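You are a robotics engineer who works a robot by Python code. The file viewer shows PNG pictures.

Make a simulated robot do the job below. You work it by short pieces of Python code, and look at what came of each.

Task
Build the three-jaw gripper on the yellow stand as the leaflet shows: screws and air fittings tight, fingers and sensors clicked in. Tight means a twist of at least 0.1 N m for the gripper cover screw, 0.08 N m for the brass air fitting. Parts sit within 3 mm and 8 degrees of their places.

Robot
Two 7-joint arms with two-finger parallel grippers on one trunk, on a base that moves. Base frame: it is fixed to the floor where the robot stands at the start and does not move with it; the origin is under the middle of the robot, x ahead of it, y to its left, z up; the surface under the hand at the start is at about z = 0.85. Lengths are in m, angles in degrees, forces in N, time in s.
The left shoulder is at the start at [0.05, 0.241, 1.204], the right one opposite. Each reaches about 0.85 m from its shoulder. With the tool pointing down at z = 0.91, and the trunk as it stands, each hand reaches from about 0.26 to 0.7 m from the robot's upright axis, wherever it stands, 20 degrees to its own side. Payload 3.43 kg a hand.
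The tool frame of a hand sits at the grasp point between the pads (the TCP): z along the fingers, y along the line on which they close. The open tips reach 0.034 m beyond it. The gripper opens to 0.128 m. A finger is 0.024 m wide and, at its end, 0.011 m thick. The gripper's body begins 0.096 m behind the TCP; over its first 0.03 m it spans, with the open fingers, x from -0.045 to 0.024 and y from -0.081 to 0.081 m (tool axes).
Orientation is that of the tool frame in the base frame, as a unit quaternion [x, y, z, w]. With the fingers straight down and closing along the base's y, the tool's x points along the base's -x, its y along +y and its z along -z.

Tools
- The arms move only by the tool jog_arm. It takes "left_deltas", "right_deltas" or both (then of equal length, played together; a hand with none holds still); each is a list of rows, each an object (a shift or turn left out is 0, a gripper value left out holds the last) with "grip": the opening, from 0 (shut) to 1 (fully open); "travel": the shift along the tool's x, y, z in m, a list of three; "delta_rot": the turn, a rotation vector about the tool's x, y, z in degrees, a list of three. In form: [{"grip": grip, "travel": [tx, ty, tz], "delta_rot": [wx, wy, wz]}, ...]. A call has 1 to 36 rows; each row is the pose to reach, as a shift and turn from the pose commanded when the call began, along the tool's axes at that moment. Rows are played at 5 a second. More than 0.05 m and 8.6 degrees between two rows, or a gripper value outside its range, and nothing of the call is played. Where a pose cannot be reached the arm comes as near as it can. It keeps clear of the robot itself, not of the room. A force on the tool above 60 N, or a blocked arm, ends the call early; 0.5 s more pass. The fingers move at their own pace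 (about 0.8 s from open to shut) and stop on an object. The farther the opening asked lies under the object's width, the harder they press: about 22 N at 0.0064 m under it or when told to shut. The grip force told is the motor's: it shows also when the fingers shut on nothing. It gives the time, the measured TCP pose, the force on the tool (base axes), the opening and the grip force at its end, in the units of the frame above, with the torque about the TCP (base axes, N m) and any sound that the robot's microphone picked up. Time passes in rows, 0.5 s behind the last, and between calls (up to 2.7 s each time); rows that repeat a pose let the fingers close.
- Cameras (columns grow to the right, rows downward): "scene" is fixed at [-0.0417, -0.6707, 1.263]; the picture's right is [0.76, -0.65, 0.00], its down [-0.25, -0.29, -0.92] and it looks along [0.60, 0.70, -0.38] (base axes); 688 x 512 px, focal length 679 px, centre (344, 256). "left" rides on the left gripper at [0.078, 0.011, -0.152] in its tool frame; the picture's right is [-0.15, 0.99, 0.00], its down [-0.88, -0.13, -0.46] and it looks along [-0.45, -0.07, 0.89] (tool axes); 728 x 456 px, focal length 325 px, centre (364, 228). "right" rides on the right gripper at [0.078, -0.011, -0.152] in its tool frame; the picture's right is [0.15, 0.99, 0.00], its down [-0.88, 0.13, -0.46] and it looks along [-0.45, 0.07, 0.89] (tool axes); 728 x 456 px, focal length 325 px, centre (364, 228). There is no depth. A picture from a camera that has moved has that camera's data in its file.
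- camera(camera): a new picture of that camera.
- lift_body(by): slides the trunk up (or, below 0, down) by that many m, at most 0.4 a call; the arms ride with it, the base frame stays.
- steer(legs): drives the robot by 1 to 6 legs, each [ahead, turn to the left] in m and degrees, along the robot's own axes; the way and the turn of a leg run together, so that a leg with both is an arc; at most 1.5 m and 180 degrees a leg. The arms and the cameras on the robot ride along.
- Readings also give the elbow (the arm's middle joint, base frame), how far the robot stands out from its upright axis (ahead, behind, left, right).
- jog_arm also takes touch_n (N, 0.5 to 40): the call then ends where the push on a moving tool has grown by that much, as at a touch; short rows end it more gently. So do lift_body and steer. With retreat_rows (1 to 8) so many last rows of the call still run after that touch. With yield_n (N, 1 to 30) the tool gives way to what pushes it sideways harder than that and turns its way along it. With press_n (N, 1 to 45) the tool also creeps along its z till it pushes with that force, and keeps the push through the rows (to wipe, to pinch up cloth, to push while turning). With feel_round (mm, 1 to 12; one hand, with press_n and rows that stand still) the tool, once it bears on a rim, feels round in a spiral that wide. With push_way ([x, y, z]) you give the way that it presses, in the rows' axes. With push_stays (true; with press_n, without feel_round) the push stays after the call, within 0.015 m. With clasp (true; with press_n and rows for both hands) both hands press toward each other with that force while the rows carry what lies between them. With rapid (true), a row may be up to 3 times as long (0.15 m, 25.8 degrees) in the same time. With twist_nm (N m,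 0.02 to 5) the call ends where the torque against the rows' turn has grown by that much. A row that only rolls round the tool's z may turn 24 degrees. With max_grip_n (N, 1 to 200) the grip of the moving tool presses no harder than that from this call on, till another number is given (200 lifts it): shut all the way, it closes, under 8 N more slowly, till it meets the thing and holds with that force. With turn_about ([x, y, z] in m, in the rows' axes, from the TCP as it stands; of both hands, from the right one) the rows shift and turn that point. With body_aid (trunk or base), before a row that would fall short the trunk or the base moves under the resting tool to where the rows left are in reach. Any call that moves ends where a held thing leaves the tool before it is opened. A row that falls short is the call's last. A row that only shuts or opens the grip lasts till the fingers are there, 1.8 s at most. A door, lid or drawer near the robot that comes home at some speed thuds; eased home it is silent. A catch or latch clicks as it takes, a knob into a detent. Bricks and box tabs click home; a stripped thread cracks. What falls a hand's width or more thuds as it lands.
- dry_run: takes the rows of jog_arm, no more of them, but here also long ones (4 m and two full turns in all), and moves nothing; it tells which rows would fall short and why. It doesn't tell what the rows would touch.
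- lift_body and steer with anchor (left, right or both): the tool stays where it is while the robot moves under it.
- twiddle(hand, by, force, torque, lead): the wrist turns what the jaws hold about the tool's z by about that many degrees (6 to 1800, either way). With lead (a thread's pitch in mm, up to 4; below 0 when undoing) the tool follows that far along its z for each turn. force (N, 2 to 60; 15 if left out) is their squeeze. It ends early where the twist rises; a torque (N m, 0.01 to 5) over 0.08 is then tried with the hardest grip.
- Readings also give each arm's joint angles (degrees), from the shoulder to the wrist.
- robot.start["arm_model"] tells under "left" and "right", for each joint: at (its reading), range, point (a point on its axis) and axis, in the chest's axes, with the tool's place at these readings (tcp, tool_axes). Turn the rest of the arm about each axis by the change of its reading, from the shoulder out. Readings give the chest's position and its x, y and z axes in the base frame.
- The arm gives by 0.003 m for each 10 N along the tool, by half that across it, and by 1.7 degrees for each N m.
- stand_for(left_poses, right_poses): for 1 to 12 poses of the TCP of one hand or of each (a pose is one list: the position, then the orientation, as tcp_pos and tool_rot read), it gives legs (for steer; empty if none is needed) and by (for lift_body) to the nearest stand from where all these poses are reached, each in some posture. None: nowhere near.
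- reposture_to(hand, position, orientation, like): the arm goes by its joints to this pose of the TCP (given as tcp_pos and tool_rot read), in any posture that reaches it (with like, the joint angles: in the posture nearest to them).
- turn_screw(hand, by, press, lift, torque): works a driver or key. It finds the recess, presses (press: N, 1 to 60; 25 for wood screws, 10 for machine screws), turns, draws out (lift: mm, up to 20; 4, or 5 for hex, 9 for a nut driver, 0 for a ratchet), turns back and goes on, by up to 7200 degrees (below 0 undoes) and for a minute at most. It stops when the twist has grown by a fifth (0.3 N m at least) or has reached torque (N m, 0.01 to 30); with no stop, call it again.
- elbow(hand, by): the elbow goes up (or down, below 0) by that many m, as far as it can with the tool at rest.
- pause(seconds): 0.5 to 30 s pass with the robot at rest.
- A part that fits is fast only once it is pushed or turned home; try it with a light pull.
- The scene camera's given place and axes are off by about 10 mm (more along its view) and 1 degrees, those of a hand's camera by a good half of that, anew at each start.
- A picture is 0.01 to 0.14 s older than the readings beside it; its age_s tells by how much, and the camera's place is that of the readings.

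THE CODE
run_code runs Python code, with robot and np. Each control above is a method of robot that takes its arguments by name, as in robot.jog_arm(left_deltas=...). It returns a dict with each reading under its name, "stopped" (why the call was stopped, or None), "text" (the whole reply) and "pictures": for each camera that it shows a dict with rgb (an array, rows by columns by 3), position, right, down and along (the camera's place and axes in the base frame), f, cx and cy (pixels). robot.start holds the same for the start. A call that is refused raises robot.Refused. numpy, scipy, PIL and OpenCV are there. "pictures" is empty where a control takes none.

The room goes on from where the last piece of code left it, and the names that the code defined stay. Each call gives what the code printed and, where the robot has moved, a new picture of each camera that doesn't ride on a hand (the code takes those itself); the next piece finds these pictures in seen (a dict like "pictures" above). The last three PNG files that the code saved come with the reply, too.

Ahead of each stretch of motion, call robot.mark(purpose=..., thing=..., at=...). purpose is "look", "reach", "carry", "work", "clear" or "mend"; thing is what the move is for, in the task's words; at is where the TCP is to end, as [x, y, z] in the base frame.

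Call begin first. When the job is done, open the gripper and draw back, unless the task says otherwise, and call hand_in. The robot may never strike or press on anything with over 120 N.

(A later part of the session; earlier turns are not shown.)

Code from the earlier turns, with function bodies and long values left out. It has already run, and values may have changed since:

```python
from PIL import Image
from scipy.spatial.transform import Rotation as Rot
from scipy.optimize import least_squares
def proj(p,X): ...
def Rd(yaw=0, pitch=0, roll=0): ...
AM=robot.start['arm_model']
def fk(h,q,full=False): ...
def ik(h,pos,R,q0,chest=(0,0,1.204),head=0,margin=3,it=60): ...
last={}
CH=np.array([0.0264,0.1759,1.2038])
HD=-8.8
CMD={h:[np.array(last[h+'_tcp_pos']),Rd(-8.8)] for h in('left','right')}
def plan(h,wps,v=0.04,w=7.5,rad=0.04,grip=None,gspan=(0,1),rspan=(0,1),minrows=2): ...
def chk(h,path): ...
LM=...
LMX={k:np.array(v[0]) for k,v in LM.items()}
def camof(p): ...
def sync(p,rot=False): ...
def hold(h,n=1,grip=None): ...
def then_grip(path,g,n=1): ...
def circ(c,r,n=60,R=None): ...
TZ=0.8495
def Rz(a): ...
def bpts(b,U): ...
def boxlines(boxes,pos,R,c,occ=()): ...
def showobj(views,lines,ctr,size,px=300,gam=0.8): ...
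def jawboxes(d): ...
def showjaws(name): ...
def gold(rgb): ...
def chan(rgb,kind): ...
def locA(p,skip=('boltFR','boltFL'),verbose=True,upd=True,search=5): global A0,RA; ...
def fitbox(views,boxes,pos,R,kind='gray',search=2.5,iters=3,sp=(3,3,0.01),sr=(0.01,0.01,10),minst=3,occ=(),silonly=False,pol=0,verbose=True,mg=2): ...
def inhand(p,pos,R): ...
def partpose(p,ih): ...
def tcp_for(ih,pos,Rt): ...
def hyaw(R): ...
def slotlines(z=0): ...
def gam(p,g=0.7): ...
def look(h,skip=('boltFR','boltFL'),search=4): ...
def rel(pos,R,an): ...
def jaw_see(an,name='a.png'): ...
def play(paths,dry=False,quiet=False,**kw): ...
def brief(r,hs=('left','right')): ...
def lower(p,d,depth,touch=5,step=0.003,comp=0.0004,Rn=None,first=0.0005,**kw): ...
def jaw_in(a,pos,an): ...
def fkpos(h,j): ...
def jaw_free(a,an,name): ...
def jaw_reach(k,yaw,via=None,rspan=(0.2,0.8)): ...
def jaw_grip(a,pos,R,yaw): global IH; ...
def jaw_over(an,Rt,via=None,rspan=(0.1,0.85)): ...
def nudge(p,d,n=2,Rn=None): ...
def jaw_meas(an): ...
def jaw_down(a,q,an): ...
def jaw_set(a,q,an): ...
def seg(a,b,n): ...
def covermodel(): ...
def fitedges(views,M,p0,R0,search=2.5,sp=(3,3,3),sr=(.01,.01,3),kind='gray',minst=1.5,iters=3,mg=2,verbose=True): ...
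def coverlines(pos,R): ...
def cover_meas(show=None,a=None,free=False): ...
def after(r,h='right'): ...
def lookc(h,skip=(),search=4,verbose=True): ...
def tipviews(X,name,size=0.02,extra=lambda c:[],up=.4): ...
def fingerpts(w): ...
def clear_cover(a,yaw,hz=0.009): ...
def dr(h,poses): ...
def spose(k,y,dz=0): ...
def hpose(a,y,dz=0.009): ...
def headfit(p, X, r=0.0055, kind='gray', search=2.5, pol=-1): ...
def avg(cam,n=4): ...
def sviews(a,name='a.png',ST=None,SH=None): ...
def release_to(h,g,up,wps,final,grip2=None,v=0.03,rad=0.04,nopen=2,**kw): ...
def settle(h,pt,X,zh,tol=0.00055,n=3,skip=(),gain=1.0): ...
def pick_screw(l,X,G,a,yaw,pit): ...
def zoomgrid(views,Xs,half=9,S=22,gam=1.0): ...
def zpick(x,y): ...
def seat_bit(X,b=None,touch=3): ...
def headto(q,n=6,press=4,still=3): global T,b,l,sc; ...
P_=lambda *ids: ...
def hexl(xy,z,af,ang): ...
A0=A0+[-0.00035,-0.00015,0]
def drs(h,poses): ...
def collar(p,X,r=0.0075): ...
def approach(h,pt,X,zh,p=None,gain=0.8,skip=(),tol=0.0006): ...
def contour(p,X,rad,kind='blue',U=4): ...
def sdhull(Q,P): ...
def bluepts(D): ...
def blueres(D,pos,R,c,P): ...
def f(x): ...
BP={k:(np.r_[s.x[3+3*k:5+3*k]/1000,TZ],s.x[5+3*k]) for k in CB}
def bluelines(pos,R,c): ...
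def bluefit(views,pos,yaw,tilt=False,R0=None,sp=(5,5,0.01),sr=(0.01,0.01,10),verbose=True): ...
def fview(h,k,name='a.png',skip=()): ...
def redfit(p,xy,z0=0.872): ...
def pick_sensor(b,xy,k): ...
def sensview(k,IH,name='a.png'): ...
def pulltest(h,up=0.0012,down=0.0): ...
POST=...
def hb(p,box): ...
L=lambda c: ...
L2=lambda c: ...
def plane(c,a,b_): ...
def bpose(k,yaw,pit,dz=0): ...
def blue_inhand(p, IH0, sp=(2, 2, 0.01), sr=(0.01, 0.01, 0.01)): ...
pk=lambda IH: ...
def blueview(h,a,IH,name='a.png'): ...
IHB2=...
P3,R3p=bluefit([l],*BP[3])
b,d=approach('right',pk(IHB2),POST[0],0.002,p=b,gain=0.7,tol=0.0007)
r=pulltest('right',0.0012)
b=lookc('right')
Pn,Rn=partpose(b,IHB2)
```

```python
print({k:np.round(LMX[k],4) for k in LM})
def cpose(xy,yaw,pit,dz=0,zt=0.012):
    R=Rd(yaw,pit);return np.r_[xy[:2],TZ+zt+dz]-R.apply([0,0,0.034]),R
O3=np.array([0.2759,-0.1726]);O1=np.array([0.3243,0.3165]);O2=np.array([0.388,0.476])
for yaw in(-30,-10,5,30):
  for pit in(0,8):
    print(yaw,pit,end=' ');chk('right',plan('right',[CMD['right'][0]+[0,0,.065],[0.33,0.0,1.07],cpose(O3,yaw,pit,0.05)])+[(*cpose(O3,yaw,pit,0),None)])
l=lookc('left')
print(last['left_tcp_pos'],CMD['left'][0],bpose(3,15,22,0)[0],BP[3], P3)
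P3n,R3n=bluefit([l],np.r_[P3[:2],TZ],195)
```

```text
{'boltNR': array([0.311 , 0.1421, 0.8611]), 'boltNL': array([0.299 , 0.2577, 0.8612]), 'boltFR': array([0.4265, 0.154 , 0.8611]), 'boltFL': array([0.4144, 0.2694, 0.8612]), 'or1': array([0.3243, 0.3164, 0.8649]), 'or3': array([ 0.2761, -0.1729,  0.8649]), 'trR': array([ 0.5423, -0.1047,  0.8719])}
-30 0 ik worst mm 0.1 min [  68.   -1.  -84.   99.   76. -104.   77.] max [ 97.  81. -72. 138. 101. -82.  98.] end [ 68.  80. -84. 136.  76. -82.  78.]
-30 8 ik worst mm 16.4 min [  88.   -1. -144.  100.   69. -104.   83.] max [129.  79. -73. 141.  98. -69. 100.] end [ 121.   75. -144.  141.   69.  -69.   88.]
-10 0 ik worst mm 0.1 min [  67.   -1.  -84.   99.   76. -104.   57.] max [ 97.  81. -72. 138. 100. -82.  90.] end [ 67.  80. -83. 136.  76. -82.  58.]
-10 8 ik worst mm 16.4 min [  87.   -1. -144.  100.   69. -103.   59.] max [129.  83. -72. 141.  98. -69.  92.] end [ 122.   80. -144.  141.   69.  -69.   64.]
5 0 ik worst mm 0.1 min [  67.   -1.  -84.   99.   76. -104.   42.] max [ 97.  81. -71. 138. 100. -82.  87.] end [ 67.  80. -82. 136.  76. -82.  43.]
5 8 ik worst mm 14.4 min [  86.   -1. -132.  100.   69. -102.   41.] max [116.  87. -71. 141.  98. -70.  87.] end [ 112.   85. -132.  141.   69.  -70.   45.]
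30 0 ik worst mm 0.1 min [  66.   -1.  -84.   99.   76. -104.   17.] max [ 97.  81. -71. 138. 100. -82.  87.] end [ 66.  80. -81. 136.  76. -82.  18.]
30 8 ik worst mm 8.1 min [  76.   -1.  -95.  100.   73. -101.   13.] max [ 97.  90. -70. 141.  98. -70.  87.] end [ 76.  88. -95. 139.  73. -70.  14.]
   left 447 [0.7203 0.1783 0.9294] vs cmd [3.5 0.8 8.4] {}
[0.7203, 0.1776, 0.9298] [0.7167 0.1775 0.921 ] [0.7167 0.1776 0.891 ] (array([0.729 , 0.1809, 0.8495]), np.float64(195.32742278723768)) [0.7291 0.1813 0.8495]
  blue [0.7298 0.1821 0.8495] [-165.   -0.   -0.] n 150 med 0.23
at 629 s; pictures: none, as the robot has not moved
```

```python
print(last['left_joint angles'],last['left_elbow'],last['left_ft_force'],last['trunk travel left (down, up)'])
print(AM['left']['range'])
chk('left',plan('left',[bpose(3,15,22,0)],v=0.01))
r=drs('left',[bpose(3,15,22,0.015),bpose(3,15,22,0)])
sc=avg('scene',3)
Image.fromarray(showobj([l,sc],lambda c:bluelines(P3n,R3n,c),P3n+[0,0,.03],0.06,px=640)).save('a.png')
```

```text
[82.7, 5.1, -87.2, 45.2, 61.9, -76.7, 67.4] [0.4191, 0.367, 1.1681] [0.2, -0.1, 0.2] [-0.377, 0.024]
[[-66.0, 170.0], [-23.0, 147.0], [-147.0, 147.0], [2.0, 144.0], [-164.0, 164.0], [-115.0, 115.0], [-172.0, 172.0]]
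ik worst mm 0.1 min [ 80.   4. -88.  42.  62. -76.  66.] max [ 82.   5. -87.  44.  62. -74.  67.] end [ 80.   4. -88.  42.  62. -74.  66.]
every row is in reach
at 629 s; pictures: scene, a.png
```

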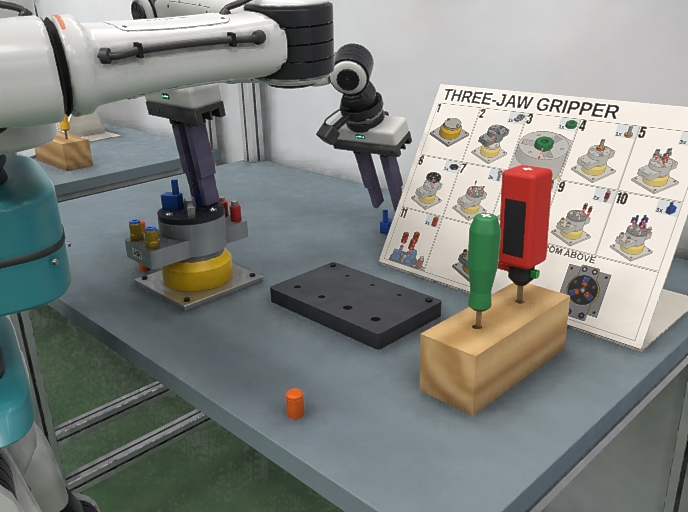

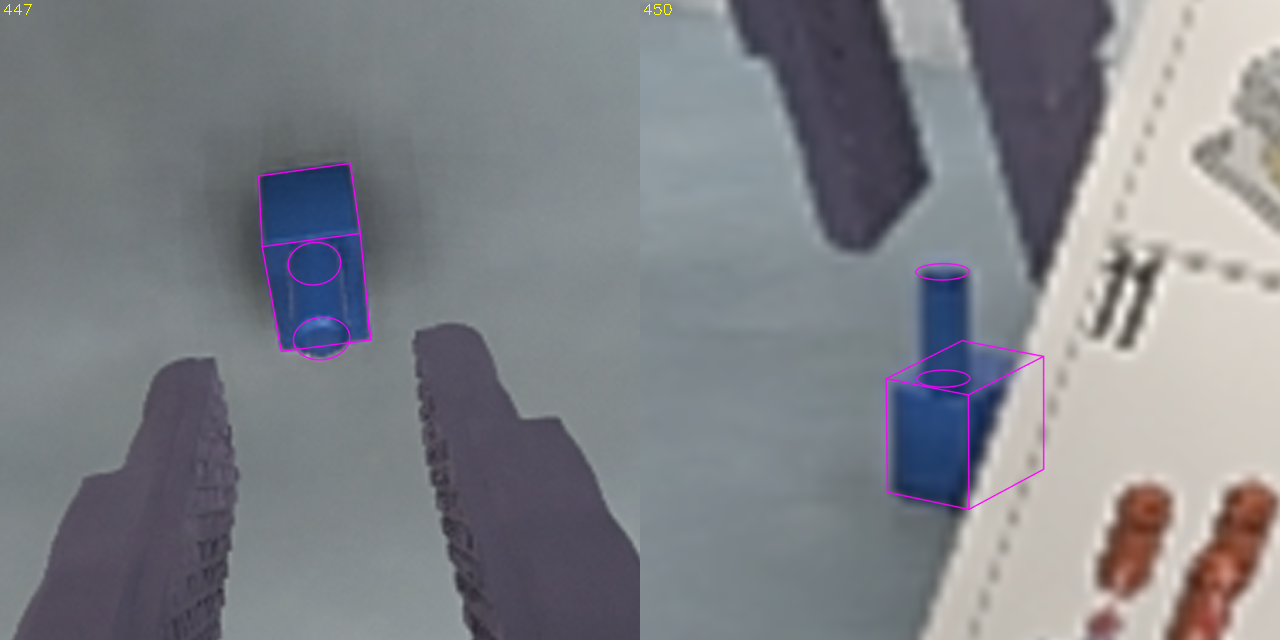

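```python
robot.mark(purpose='clear',thing='let go of second blue finger and go to an orange cap; left hand down to third blue finger',at=list(cpose(O3,5,0,0.03)[0]))
BP[3]=(np.array([0.7295,0.1818,TZ]),195.0)
sync(b);sync(l)
pr=release_to('right',0.026/0.128,[0.004,0.015,0.035,0.06],[[0.383,0.2,1.085],[0.29,-0.13,1.03]],cpose(O3,5,0,0.03),grip2=0.033/0.128,v=0.035,rad=0.06)
pl=plan('left',[bpose(3,15,22,0.003)],v=0.008)
pl=hold('left',len(pr)-len(pl))+pl
print(len(pr));chk('right',pr)
r=play({'right':pr,'left':pl})
l=lookc('left');b=lookc('right')
P3n,R3n=bluefit([l],np.r_[P3[:2],TZ],195)
print(inhand(l,P3n,R3n)[0], bpose(3,15,22,0)[0])
sc=avg('scene',3)
Image.fromarray(np.vstack([showobj([l,sc],lambda c:bluelines(P3n,R3n,c),P3n+[0,0,.02],0.05,px=500),showobj([b,sc],lambda c:[circ(np.r_[O3,z],.0085) for z in (TZ,TZ+.028)],np.r_[O3,TZ+.014],0.04,px=500)])).save('a.png')
```

```text
23
ik worst mm 0.1 min [  70.   -1.  -85.   98.   81. -102.   42.] max [ 98.  81. -70. 138.  99. -86.  87.] end [ 70.  81. -79. 137.  81. -86.  42.]
t=635.2 stop=None
 right: p=[0.2756, -0.1764, 0.9288] F=[-0.3, 0.2, 0.0] T=[-0.01, 0.01, -0.03] w=0.0334 g=0.1 j=[74.5, 80.4, -83.1, 136.7, 82.3, -86.6, 42.3]
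 left: p=[0.7164, 0.1777, 0.8934] F=[-0.2, 0.2, -0.4] T=[0.03, 0.01, -0.02] w=0.0329 g=0.0 j=[79.2, 4.5, -87.8, 43.9, 59.9, -73.5, 67.9]
   left 451 [0.7162 0.1774 0.8932] vs cmd [-1.  -1.1 -0.8] {}
   right 452 [ 0.2762 -0.175   0.9296] vs cmd [ 0.3 -2.4  4.1] {'boltNR': 0.1, 'or3': 0.1}
  blue [0.7287 0.1823 0.8495] [-165.6   -0.    -0. ] n 133 med 0.2
[0.005  0.0015 0.0455] [0.7172 0.1785 0.891 ]
at 635 s; pictures: scene, a.png
```

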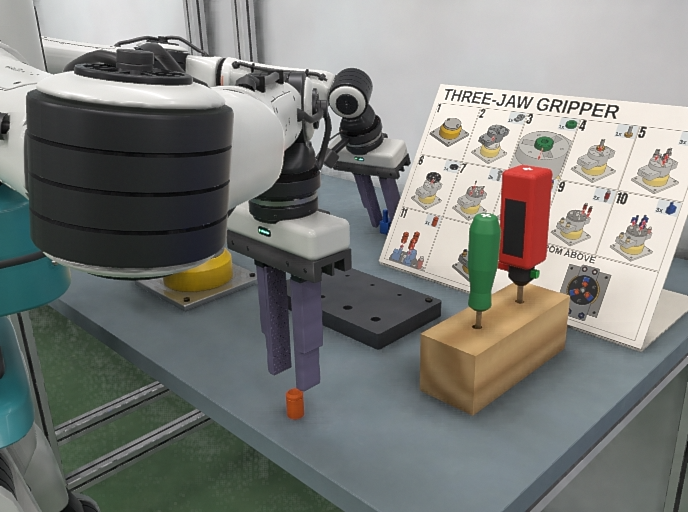

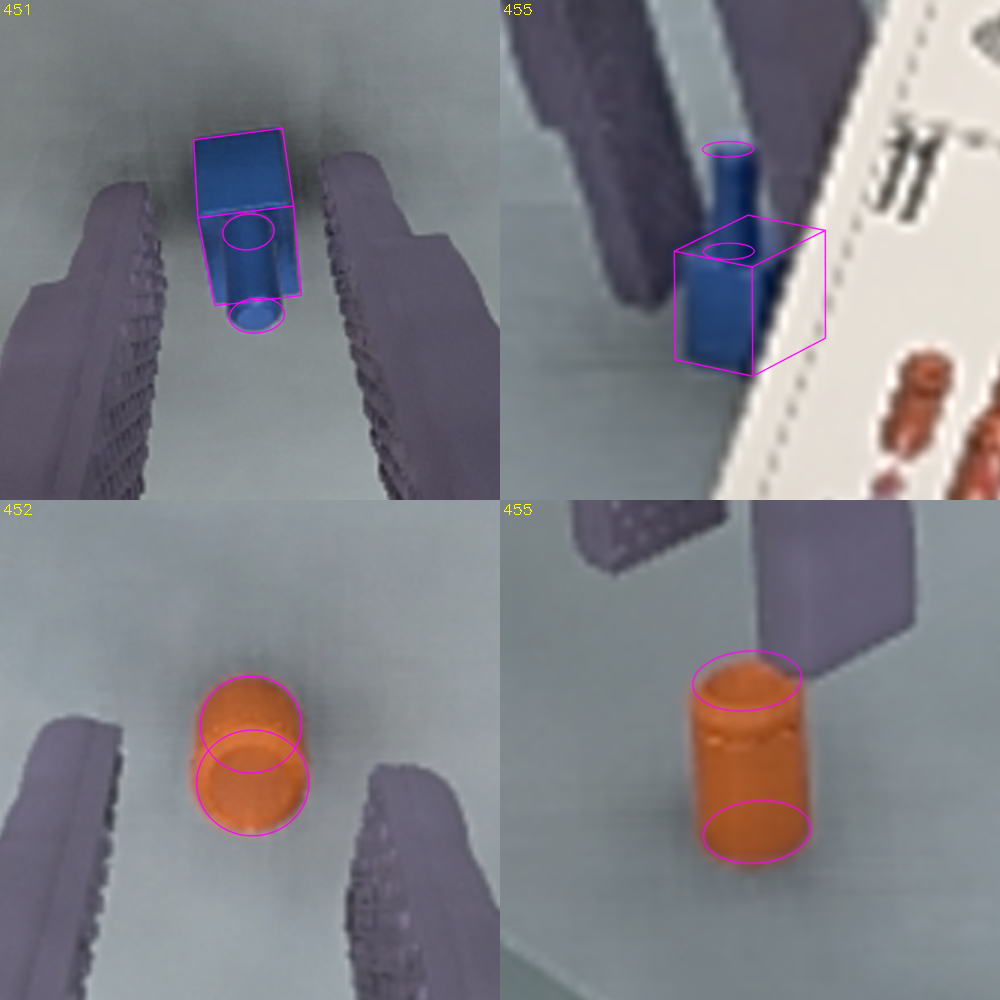

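```python
def cappts(D,P,R):
    r1,h1,r2,h2,r3,h3=np.array(D)/1000;t=np.linspace(0,2*np.pi,40,endpoint=False);o=np.stack([np.cos(t),np.sin(t),0*t],1)
    return [P+R.apply(o*r+[0,0,z]) for r,z in((r1,0),(r1,h1),(r2,h2),(r3,h3))]
def capres(D,P,R,c,C):
    return sdhull(proj(c,np.vstack(cappts(D,P,R))),C)
CS=[contour(p,np.r_[O3,TZ+.014],0.02,'orange') for p in (b,sc)]
print([len(a[1]) for a in CS])
f=lambda x:np.concatenate([capres(x[4:],np.r_[x[2*i:2*i+2]/1000,TZ],Rz(0),c,C)/.3 for i,(c,C) in enumerate(CS)]+[(x[:2]-x[2:4])/1.0,(x[4:]-[8.7,21,7.8,25,6.5,27])/[1,2,1,2,1,2]])
s=least_squares(f,np.r_[O3*1000,O3*1000,8.7,21,7.8,25,6.5,27],loss='soft_l1');print(s.x,np.median(np.abs(s.fun)))
DC=s.x[4:];O3n=s.x[:2]/1000
caplines=lambda P,R:[np.vstack([a,a[:1]]) for a in cappts(DC,P,R)]
Image.fromarray(np.vstack([showobj([b,sc],f_,np.r_[O3,TZ+.014],0.024,px=500) for f_ in(lambda c:caplines(np.r_[O3n,TZ],Rz(0)),lambda c:[])])).save('a.png')
```

```text
[90, 79]
[ 276.3692 -172.8889  275.6246 -172.4341    8.7391   21.        8.7661   25.0912    5.7125   27.8506] 0.36884760045362935
at 635 s; pictures: a.png
```

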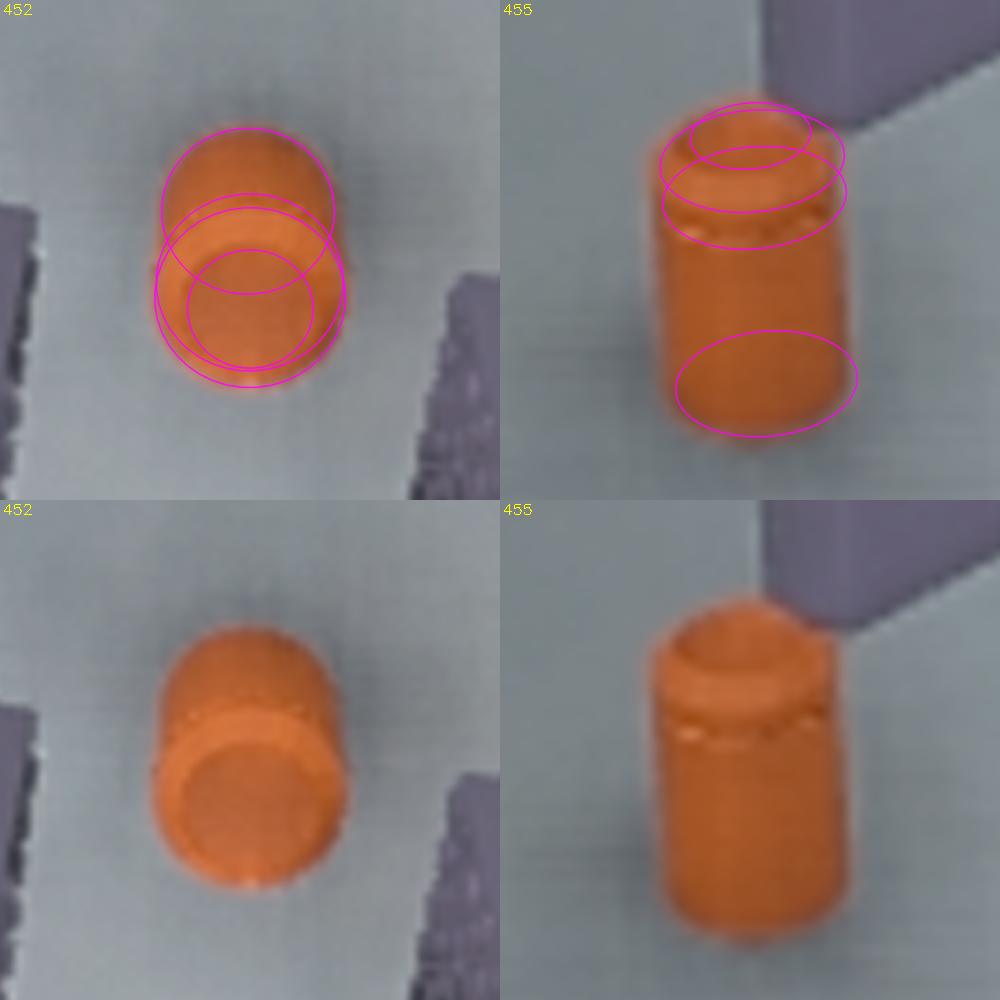

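```python
DC=np.array([8.75,21,8.75,25,6.4,27.7])
def capfit(views,pos,R0=None,sp=(5,5,0.01),sr=(0.01,0.01,0.01),verbose=True):
    R0=R0 or Rz(0);CS=[contour(p,pos+R0.apply([0,0,.014]),0.02,'orange') for p in views]
    g=lambda x:(pos+x[:3]/1000,Rot.from_rotvec(np.radians(x[3:]))*R0)
    f=lambda x:np.concatenate([capres(DC,*g(x),c,P)/.4 for c,P in CS]+[x[:3]/sp,x[3:]/sr])
    s=least_squares(f,np.zeros(6),loss='soft_l1',f_scale=3);s=least_squares(f,s.x,loss='cauchy',f_scale=1.2)
    P,R=g(s.x)
    if verbose:print('  cap',P,np.round(np.degrees(R.as_rotvec()),1),'n',len(s.fun)-6,'med',round(float(np.median(np.abs(s.fun[:-6])))*.4,2))
    return P,R
C3,_=capfit([b],np.r_[O3n,TZ])
robot.mark(purpose='reach',thing='third blue finger (left) and an orange cap (right)',at=list(cpose(C3,5,0)[0]))
LM.pop('or3',None)
sync(b);sync(l)
pr=then_grip(plan('right',[cpose(C3,5,0,0.018)[0],cpose(C3,5,0)],v=0.008)+[(*cpose(C3,5,0),None)],0.0,2)
pL=l['fit'][0]+l['fit'][1].apply([0,0.0012,0])+[0,0,-0.001]
pl=hold('left',len(pr)-5)+[(pL,CMD['left'][1],None)]*3+[(pL,CMD['left'][1],0.0)]*2
r=play({'right':pr,'left':pl},max_grip_n=200)
l=lookc('left');b=lookc('right')
P3n,R3n=bluefit([l],np.r_[P3n[:2],TZ],195);IHB3=inhand(l,P3n,R3n);print(IHB3[0],IHB3[1].as_euler('ZYX',degrees=True),(Rd(0,22).inv()*Rz(180)).as_euler('ZYX',degrees=True))
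Cn,Rn=capfit([b],C3);IHC3=inhand(b,Cn,Rn);print(IHC3[0])
Image.fromarray(np.hstack([showobj([l],lambda c:bluelines(P3n,R3n,c),P3n+[0,0,.02],0.035,px=600),showobj([b],lambda c:caplines(Cn,Rn),Cn+[0,0,.014],0.03,px=600)])).save('a.png')
```

```text
cap [ 0.2764 -0.1729  0.8495] [0. 0. 0.] n 90 med 0.12
t=637.7 stop=None
 right: p=[0.2754, -0.1712, 0.8939] F=[-0.5, -0.5, 0.4] T=[0.01, 0.02, -0.02] w=0.0167 g=21.5 j=[69.7, 78.7, -86.1, 135.3, 75.9, -82.1, 43.4]
 left: p=[0.7174, 0.1776, 0.8944] F=[-0.4, -0.9, 0.2] T=[0.0, 0.0, 0.0] w=0.0173 g=22.1 j=[79.2, 4.6, -87.7, 43.8, 59.9, -73.4, 67.7]
   left 456 [0.7173 0.1781 0.8943] vs cmd [ 1.4 -0.4  2. ] {}
   right 457 [ 0.2762 -0.1722  0.8946] vs cmd [-0.3  0.7 -0.9] {}
  blue [0.7302 0.1815 0.8495] [-165.7   -0.     0. ] n 115 med 0.23
[ 0.0054 -0.0001  0.0464] [   0.6291   23.2761 -179.7877] [   0.   22. -180.]
  cap [ 0.276  -0.1722  0.8495] [ 0.  0. -0.] n 46 med 0.36
[-0.0002  0.0002  0.0451]
at 638 s; pictures: scene, a.png
```

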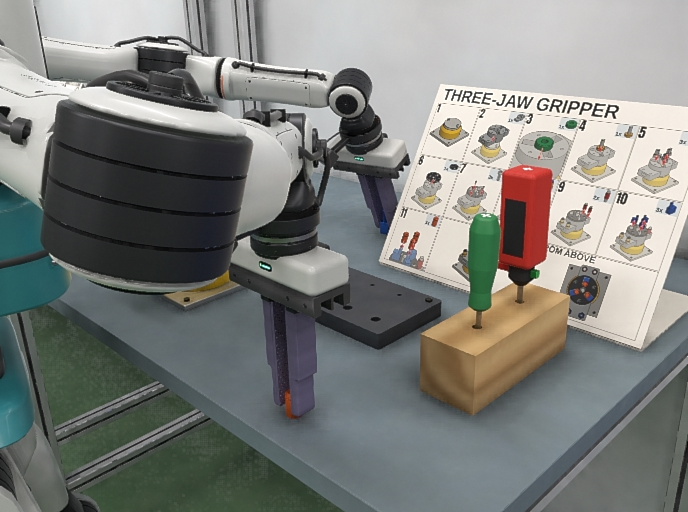

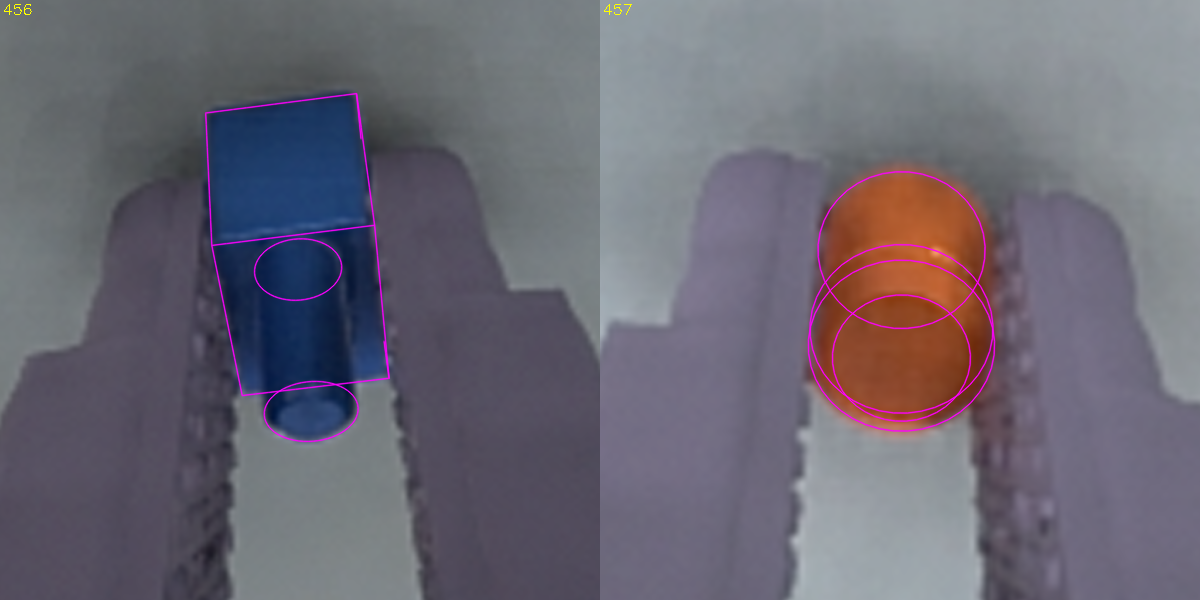

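```python
Rt=Rd(-114.9,23.0);IHB3=(IHB3[0],Rd(0,23.28).inv()*Rz(180))
tp=POST[240]+[0,0,0.008]-Rt.apply(pk(IHB3));print(tp)
sync(l);sync(b)
pl=plan('left',[CMD['left'][0]+[-0.005,0.004,0.05],[0.60,0.20,1.04],[0.45,0.19,1.10],tp+[0,0,0.065],(tp,Rt)],v=0.03,rad=0.04,rspan=(0.25,0.8),w=8.2)
print(len(pl));chk('left',pl)
Rc=Rz(HD);cs=camof(sc)
for W in([0.33,-0.10,1.03],[0.40,-0.06,1.06],[0.36,-0.03,1.08],[0.42,0.0,1.08],[0.30,-0.14,1.08]):
    q=np.array(last['right_joint angles'])
    for p_,R_,g_ in plan('right',[CMD['right'][0]+[0,0,.05],W]):q,e=ik('right',p_,R_,q,chest=CH,head=HD)
    p_,Rm,pp,ax=fk('right',q,True);Pw=Rc.apply(pp)+CH
    print(W,np.round(Pw[3],3),np.round(proj(cs,Pw[[3,5]])),np.round(proj(cs,np.array(W))))
print(proj(cs,POST[240]))
```

```text
[0.3564 0.1906 1.0348]
37
ik worst mm 0.1 min [ 80.   4. -87.  42.  61. -91. -28.] max [ 90.  43. -66. 125. 110. -74.  79.] end [ 81.  43. -70. 125. 102. -84. -23.]
[0.33, -0.1, 1.03] [ 0.175 -0.349  1.202] [[297. 103.]
 [274. -13.]] [289. 223.]
[0.4, -0.06, 1.06] [ 0.244 -0.304  1.215] [[339.  64.]
 [308. -45.]] [317. 177.]
[0.36, -0.03, 1.08] [ 0.251 -0.296  1.228] [[340.  43.]
 [258. -65.]] [273. 162.]
[0.42, 0.0, 1.08] [ 0.287 -0.255  1.23 ] [[343.  35.]
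 [289. -62.]] [300. 149.]
[0.3, -0.14, 1.08] [ 0.129 -0.367  1.219] [[241.  84.]
 [267. -77.]] [284. 191.]
[190.7812 206.1223]
at 638 s; pictures: none, as the robot has not moved
```

```python
robot.mark(purpose='carry',thing='third blue finger to the last jaw post; orange cap toward the stand',at=list(tp))
pl=plan('left',[CMD['left'][0]+[-0.005,0.004,0.05],[0.60,0.20,1.04],[0.45,0.19,1.10],tp+[0,0,0.065],(tp+[0,0,0.002],Rt)],v=0.022,rad=0.04,rspan=(0.22,0.8),w=8.2)
pr=plan('right',[CMD['right'][0]+[0,0,.06],[0.35,-0.06,1.06]],v=0.012)
print(len(pl),len(pr))
r=play({'left':pl,'right':pr})
l=lookc('left');IHB3n=blue_inhand(l,IHB3);print(IHB3[0],IHB3n[0])
l,sc=blueview('left',240,IHB3)
```

```text
35 24
t=645.0 stop=None
 left: p=[0.3514, 0.1908, 1.0279] F=[-0.1, 0.0, 1.0] T=[-0.04, -0.01, 0.01] w=0.0173 g=22.2 j=[81.8, 43.5, -73.2, 127.2, 99.8, -81.5, -23.0]
 right: p=[0.3503, -0.0578, 1.0593] F=[-0.8, -0.3, 0.8] T=[-0.02, 0.0, 0.0] w=0.0167 g=22.0 j=[92.7, 47.8, -75.3, 123.1, 101.1, -103.3, 62.8]
   left 458 [0.3518 0.1907 1.0275] vs cmd [-4.6  0.1 -9.3] {'boltNL': 0.0, 'trR': 0.0}
  blue [0.347  0.1792 0.9825] [65.2 -1.  -1. ] n 116 med 0.26
[ 0.0054 -0.0001  0.0464] [ 0.0056 -0.0003  0.0463]
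   left 459 [0.3518 0.1907 1.0275] vs cmd [-4.6  0.1 -9.3] {'boltNL': 0.0, 'trR': 0.0}
pocket - post mm [-3.64  0.3   0.54] part ypr [65.2 -1.  -1. ]
at 645 s; pictures: scene, a.png
```

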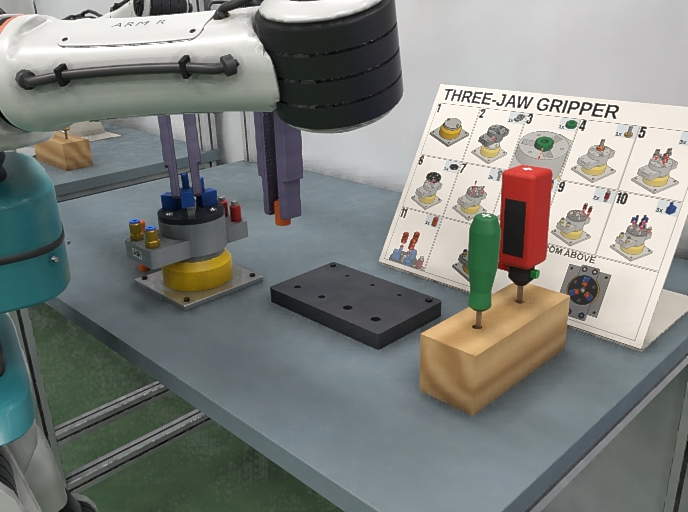

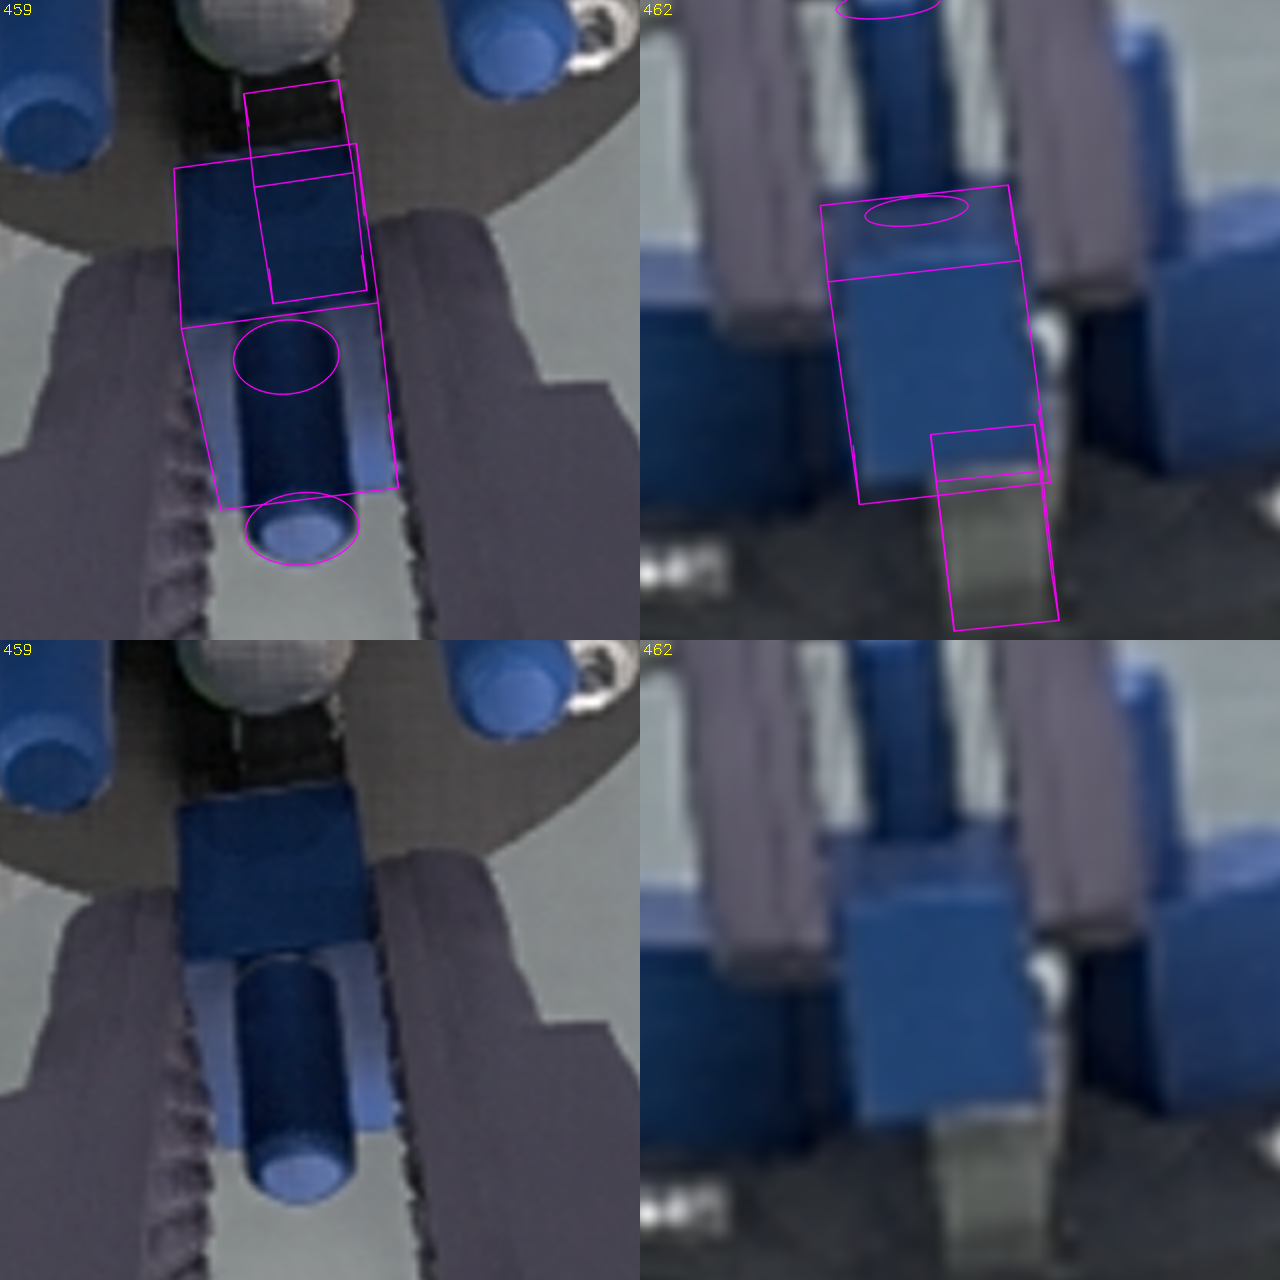

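```python
robot.mark(purpose='carry',thing='centre third blue finger over its post',at=[0.3555,0.1905,1.030])
Pn,Rn=partpose(l,IHB3);dR=Rot.from_rotvec(0.7*(Rz(65.1)*Rn.inv()).as_rotvec())
print(np.degrees(dR.as_rotvec()), np.degrees((Rot.from_quat(last['left_tool_rot'])*CMD['left'][1].inv()).as_rotvec()))
Ra=dR*l['fit'][1];tgt=POST[240]+[0,0,0.0028]-Ra.apply(pk(IHB3));sync(l);dd=tgt-CMD['left'][0];print(dd*1000)
dd[:2]*=0.85
Rc_=dR*CMD['left'][1];p0=CMD['left'][0].copy()
r=play({'left':[(p0+[0.2*dd[0],0.2*dd[1],dd[2]*.8],CMD['left'][1],None),(p0+dd*[.65,.65,1],Rc_,None),(p0+dd,Rc_,None),(p0+dd,Rc_,None)]})
l,sc=blueview('left',240,IHB3)
```

```text
[-0.3484  0.9246 -0.0585] [ 0.2014 -1.1049  0.1006]
[ 4.3811 -0.0307  2.1014]
t=645.8 stop=None
 left: p=[0.355, 0.1911, 1.0301] F=[-0.7, -0.2, 0.3] T=[-0.02, 0.02, -0.02] w=0.0173 g=21.8 j=[81.6, 43.7, -72.8, 125.8, 101.1, -81.8, -24.3]
   left 463 [0.3559 0.1909 1.0296] vs cmd [0.4 0.2 0.1] {'boltNL': 0.0, 'trR': 0.1}
pocket - post mm [-0.28  0.38  2.8 ] part ypr [65.2 -0.5 -0.2]
at 646 s; pictures: scene, a.png
```

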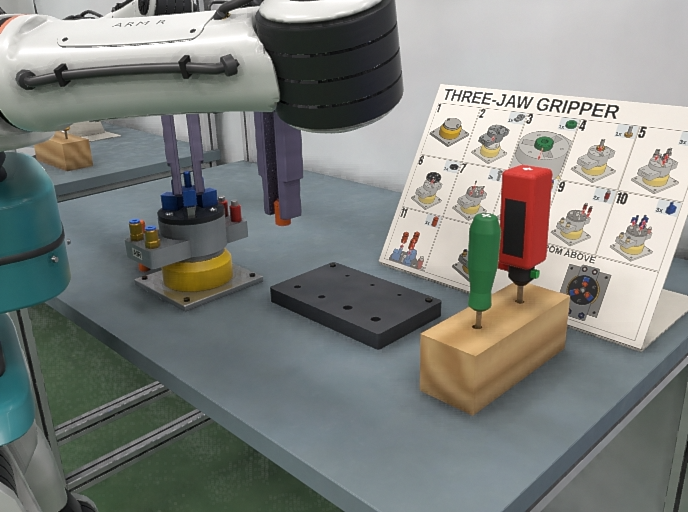

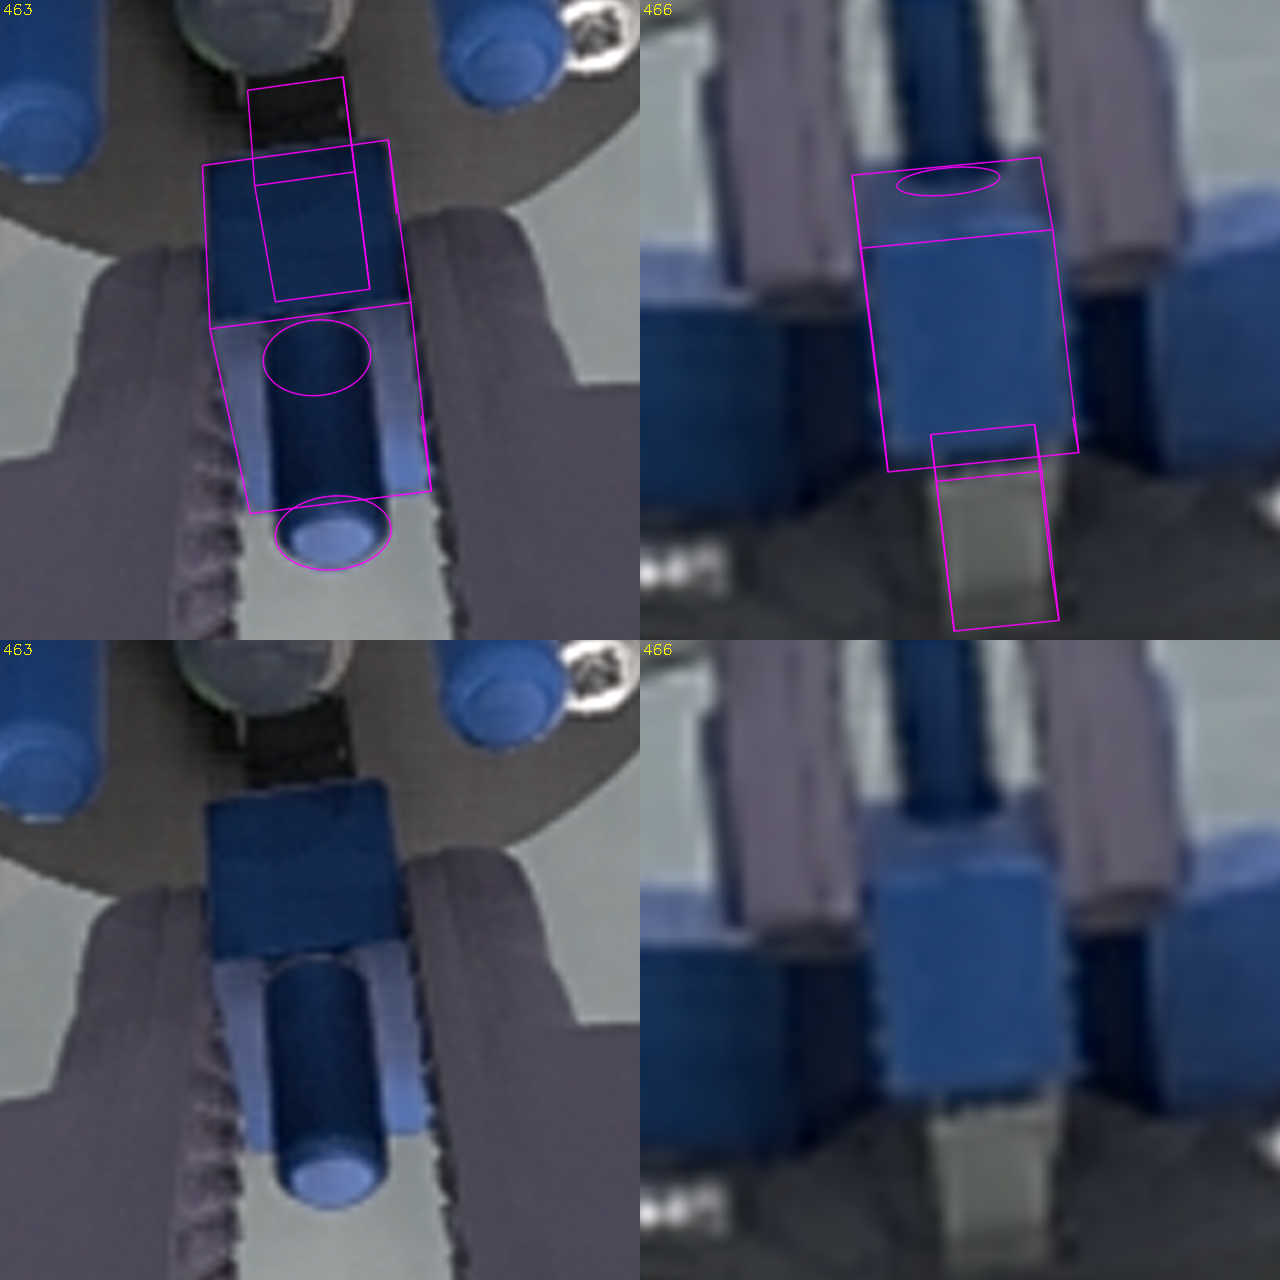

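```python
robot.mark(purpose='work',thing='press third blue finger onto its post',at=[0.356,0.1906,1.0125])
d=POST[240]-(l['fit'][0]+l['fit'][1].apply(pk(IHB3)))
z0=last['left_tcp_pos'][2]
r=lower(l,d*0.8,-d[2]+0.0165,touch=5,step=0.002,comp=0,first=0.001)
print('depth mm',(z0-last['left_tcp_pos'][2]+d[2])*1000)
l,sc=blueview('left',240,IHB3)
```

```text
shift mm [ 0.22 -0.3   0.  ]
t=648.7 stop=stopped in row 11 (left hand): the force on the tool changed by as much as was asked; the commanded pose now lies on the row's line, as far along as the tool got
 left: p=[0.357, 0.1893, 1.0128] F=[-2.0, 0.2, -0.2] T=[0.05, 0.13, -0.02] w=0.0173 g=22.5 j=[79.5, 43.7, -74.2, 125.8, 98.5, -80.6, -25.0]
 heard: snap
depth mm 14.49566147103587
   left 467 [0.3563 0.1905 1.0124] vs cmd [ 0.2 -0.  -0.4] {'boltNL': 0.0, 'trR': 0.0}
pocket - post mm [ -0.04   0.09 -14.43] part ypr [65.1 -0.5  0.1]
at 649 s; pictures: scene, a.png
```

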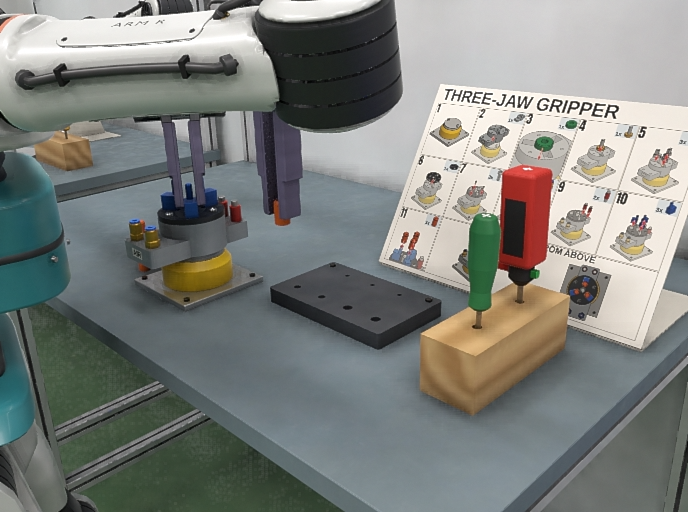

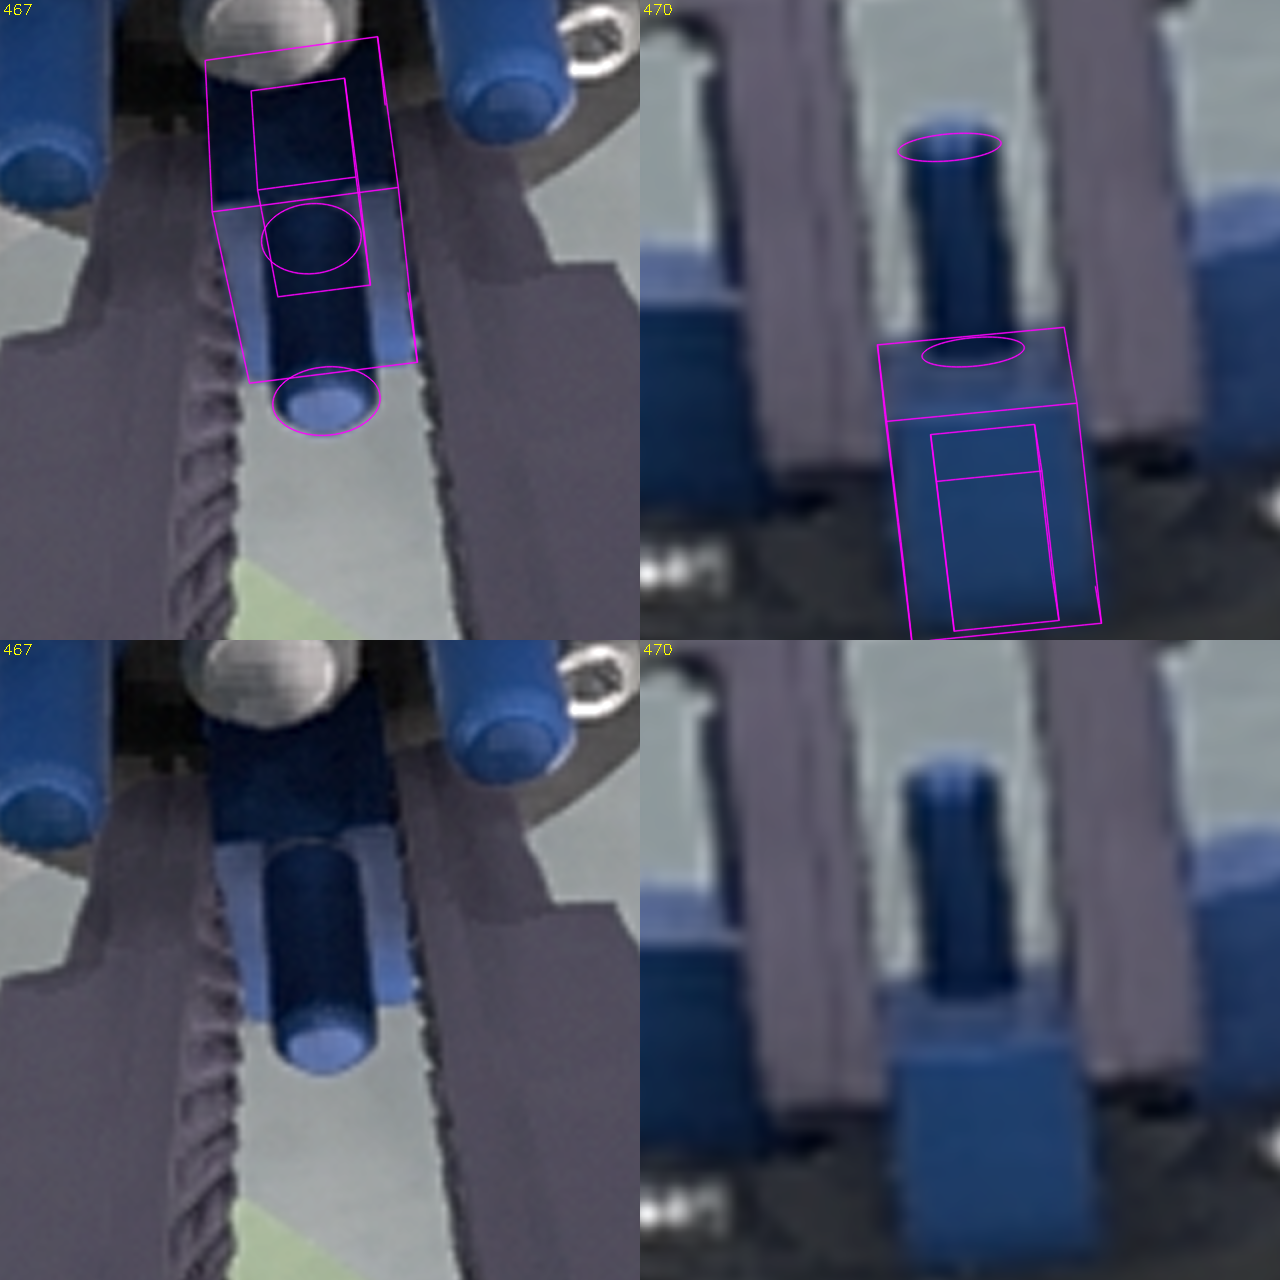

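```python
robot.mark(purpose='work',thing='light pull on third blue finger',at=[0.3565,0.190,1.0135])
r=pulltest('left',0.0012)
PIN={a:np.r_[(A0+Rz(5.1+a).apply([0.0212,0,0]))[:2],A0[2]+0.0513] for a in (0,120,240)}
for a in PIN:
    print(a,PIN[a],(POST[a]-A0)*1000, np.linalg.norm((POST[a]-A0)[:2]))
def cq(h,poses):
    q=np.array(last[h+'_joint angles']);p0=CMD[h];sv=CMD[h]
    for P in poses:
        for p_,R_,g_ in plan(h,[P]): q,e=ik(h,p_,R_,q,chest=CH,head=HD)
        CMD[h]=[np.array(P[0]),P[1]];print('   ',np.round(P[0],3),round(hyaw(P[1])),np.round(q),round(e*1000,1))
    CMD[h]=sv
def pinpose(a,yaw,pit,dz=0):
    R=Rd(yaw,pit);return PIN[a]+[0,0,0.012+dz]-R.apply([0,0,0.034]),R
for pit in(0,6):
    print('pit',pit)
    cq('left',[cpose(O1,-55,pit,0.15),cpose(O1,-55,pit),pinpose(120,-55,pit,.01),pinpose(120,-55,pit,-.02),cpose(O2,-80,pit,.1),cpose(O2,-80,pit),pinpose(240,-115,pit,.01),pinpose(240,-115,pit,-.02)])
cq('right',[pinpose(0,5,0,.01),pinpose(0,5,0,-.02),pinpose(240,65,0,.01)])
```

```text
t=649.8 stop=None
 left: p=[0.357, 0.1897, 1.013] F=[-3.6, 0.8, -1.9] T=[0.06, 0.14, -0.01] w=0.0173 g=21.8 j=[79.4, 43.9, -74.1, 125.9, 98.6, -80.5, -25.3]
  pull: mean [-2.72, 0.58, -1.7] rose mm 0.2
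0 [0.3839 0.2078 1.0107] [29.9301  2.119  22.5   ] 0.03000504124309779
120 [0.3506 0.2232 1.0107] [-17.0171  24.183   22.5   ] 0.029570255325241965
240 [0.3539 0.1867 1.0107] [-12.2817 -27.7516  22.5   ] 0.030347858244034288
pit 0
    [0.324 0.316 1.046] -55 [ 96.  54. -76. 141. 107. -99.  43.] 0.0
    [0.324 0.316 0.896] -55 [ 75.  55. -93. 141.  73. -87.  41.] 0.4
    [0.351 0.223 1.067] -55 [  96.   32.  -75.  125.  105. -102.   49.] 0.0
    [0.351 0.223 1.037] -55 [ 93.  33. -78. 127. 100. -99.  49.] 0.0
    [0.388 0.476 0.996] -80 [ 83.  87. -76. 132.  94. -95. -26.] 0.0
    [0.388 0.476 0.896] -80 [ 71.  86. -87. 130.  79. -79. -26.] 0.0
    [0.354 0.187 1.067] -115 [  94.   25.  -74.  120.  102. -103.   -9.] 0.0
    [0.354 0.187 1.037] -115 [  91.   25.  -77.  121.   98. -101.   -9.] 0.0
pit 6
    [0.322 0.319 1.045] -55 [  88.   56.  -66.  141.  104. -100.   40.] 17.1
    [0.322 0.319 0.895] -55 [ 69.  59. -88. 141.  69. -84.  36.] 18.0
    [0.349 0.226 1.067] -55 [ 95.  36. -73. 131. 102. -98.  50.] 0.0
    [0.349 0.226 1.037] -55 [ 92.  37. -76. 133.  96. -96.  50.] 0.0
    [0.387 0.479 0.995] -80 [ 80.  92. -74. 131.  97. -89. -32.] 0.0
    [0.387 0.479 0.895] -80 [ 69.  91. -85. 129.  83. -72. -32.] 0.0
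    [0.355 0.19  1.067] -115 [ 93.  30. -73. 121. 103. -98. -12.] 0.0
    [0.355 0.19  1.037] -115 [ 90.  30. -76. 123.  99. -96. -13.] 0.0
    [0.384 0.208 1.067] 5 [ 98.  -2. -80.  92.  99. -99.  81.] 0.0
    [0.384 0.208 1.037] 5 [ 96.  -2. -83.  93.  96. -97.  82.] 0.0
    [0.354 0.187 1.067] 65 [  96.    2.  -77.  101.   98. -101.   27.] 0.0
at 650 s; pictures: scene
```

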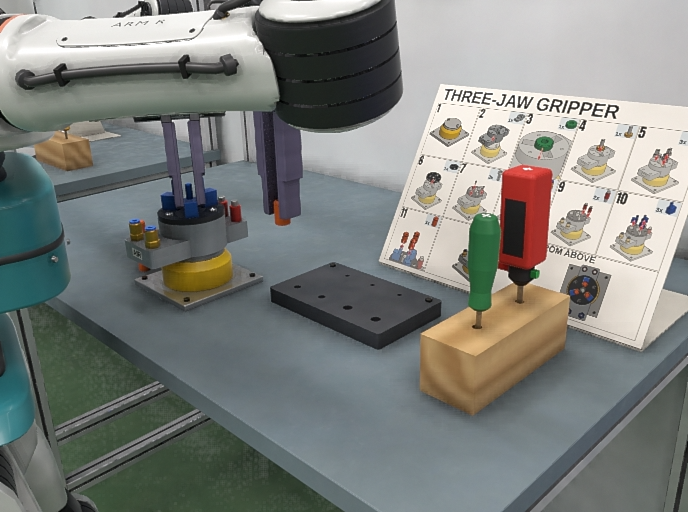

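```python
r=pulltest('left',0.0012)
PL=[k for k,v in globals().items() if isinstance(v,(list,dict)) and len(v)>200];print(PL)
```

```text
t=650.9 stop=None
 left: p=[0.3571, 0.1898, 1.0131] F=[-2.0, 0.3, -7.3] T=[-0.03, 0.13, -0.01] w=0.0173 g=22.2 j=[79.4, 44.0, -74.0, 126.0, 98.6, -80.4, -25.3]
  pull: mean [-2.59, 0.18, -7.08] rose mm 0.1
['PICS', 'OBS']
at 651 s; pictures: scene
```

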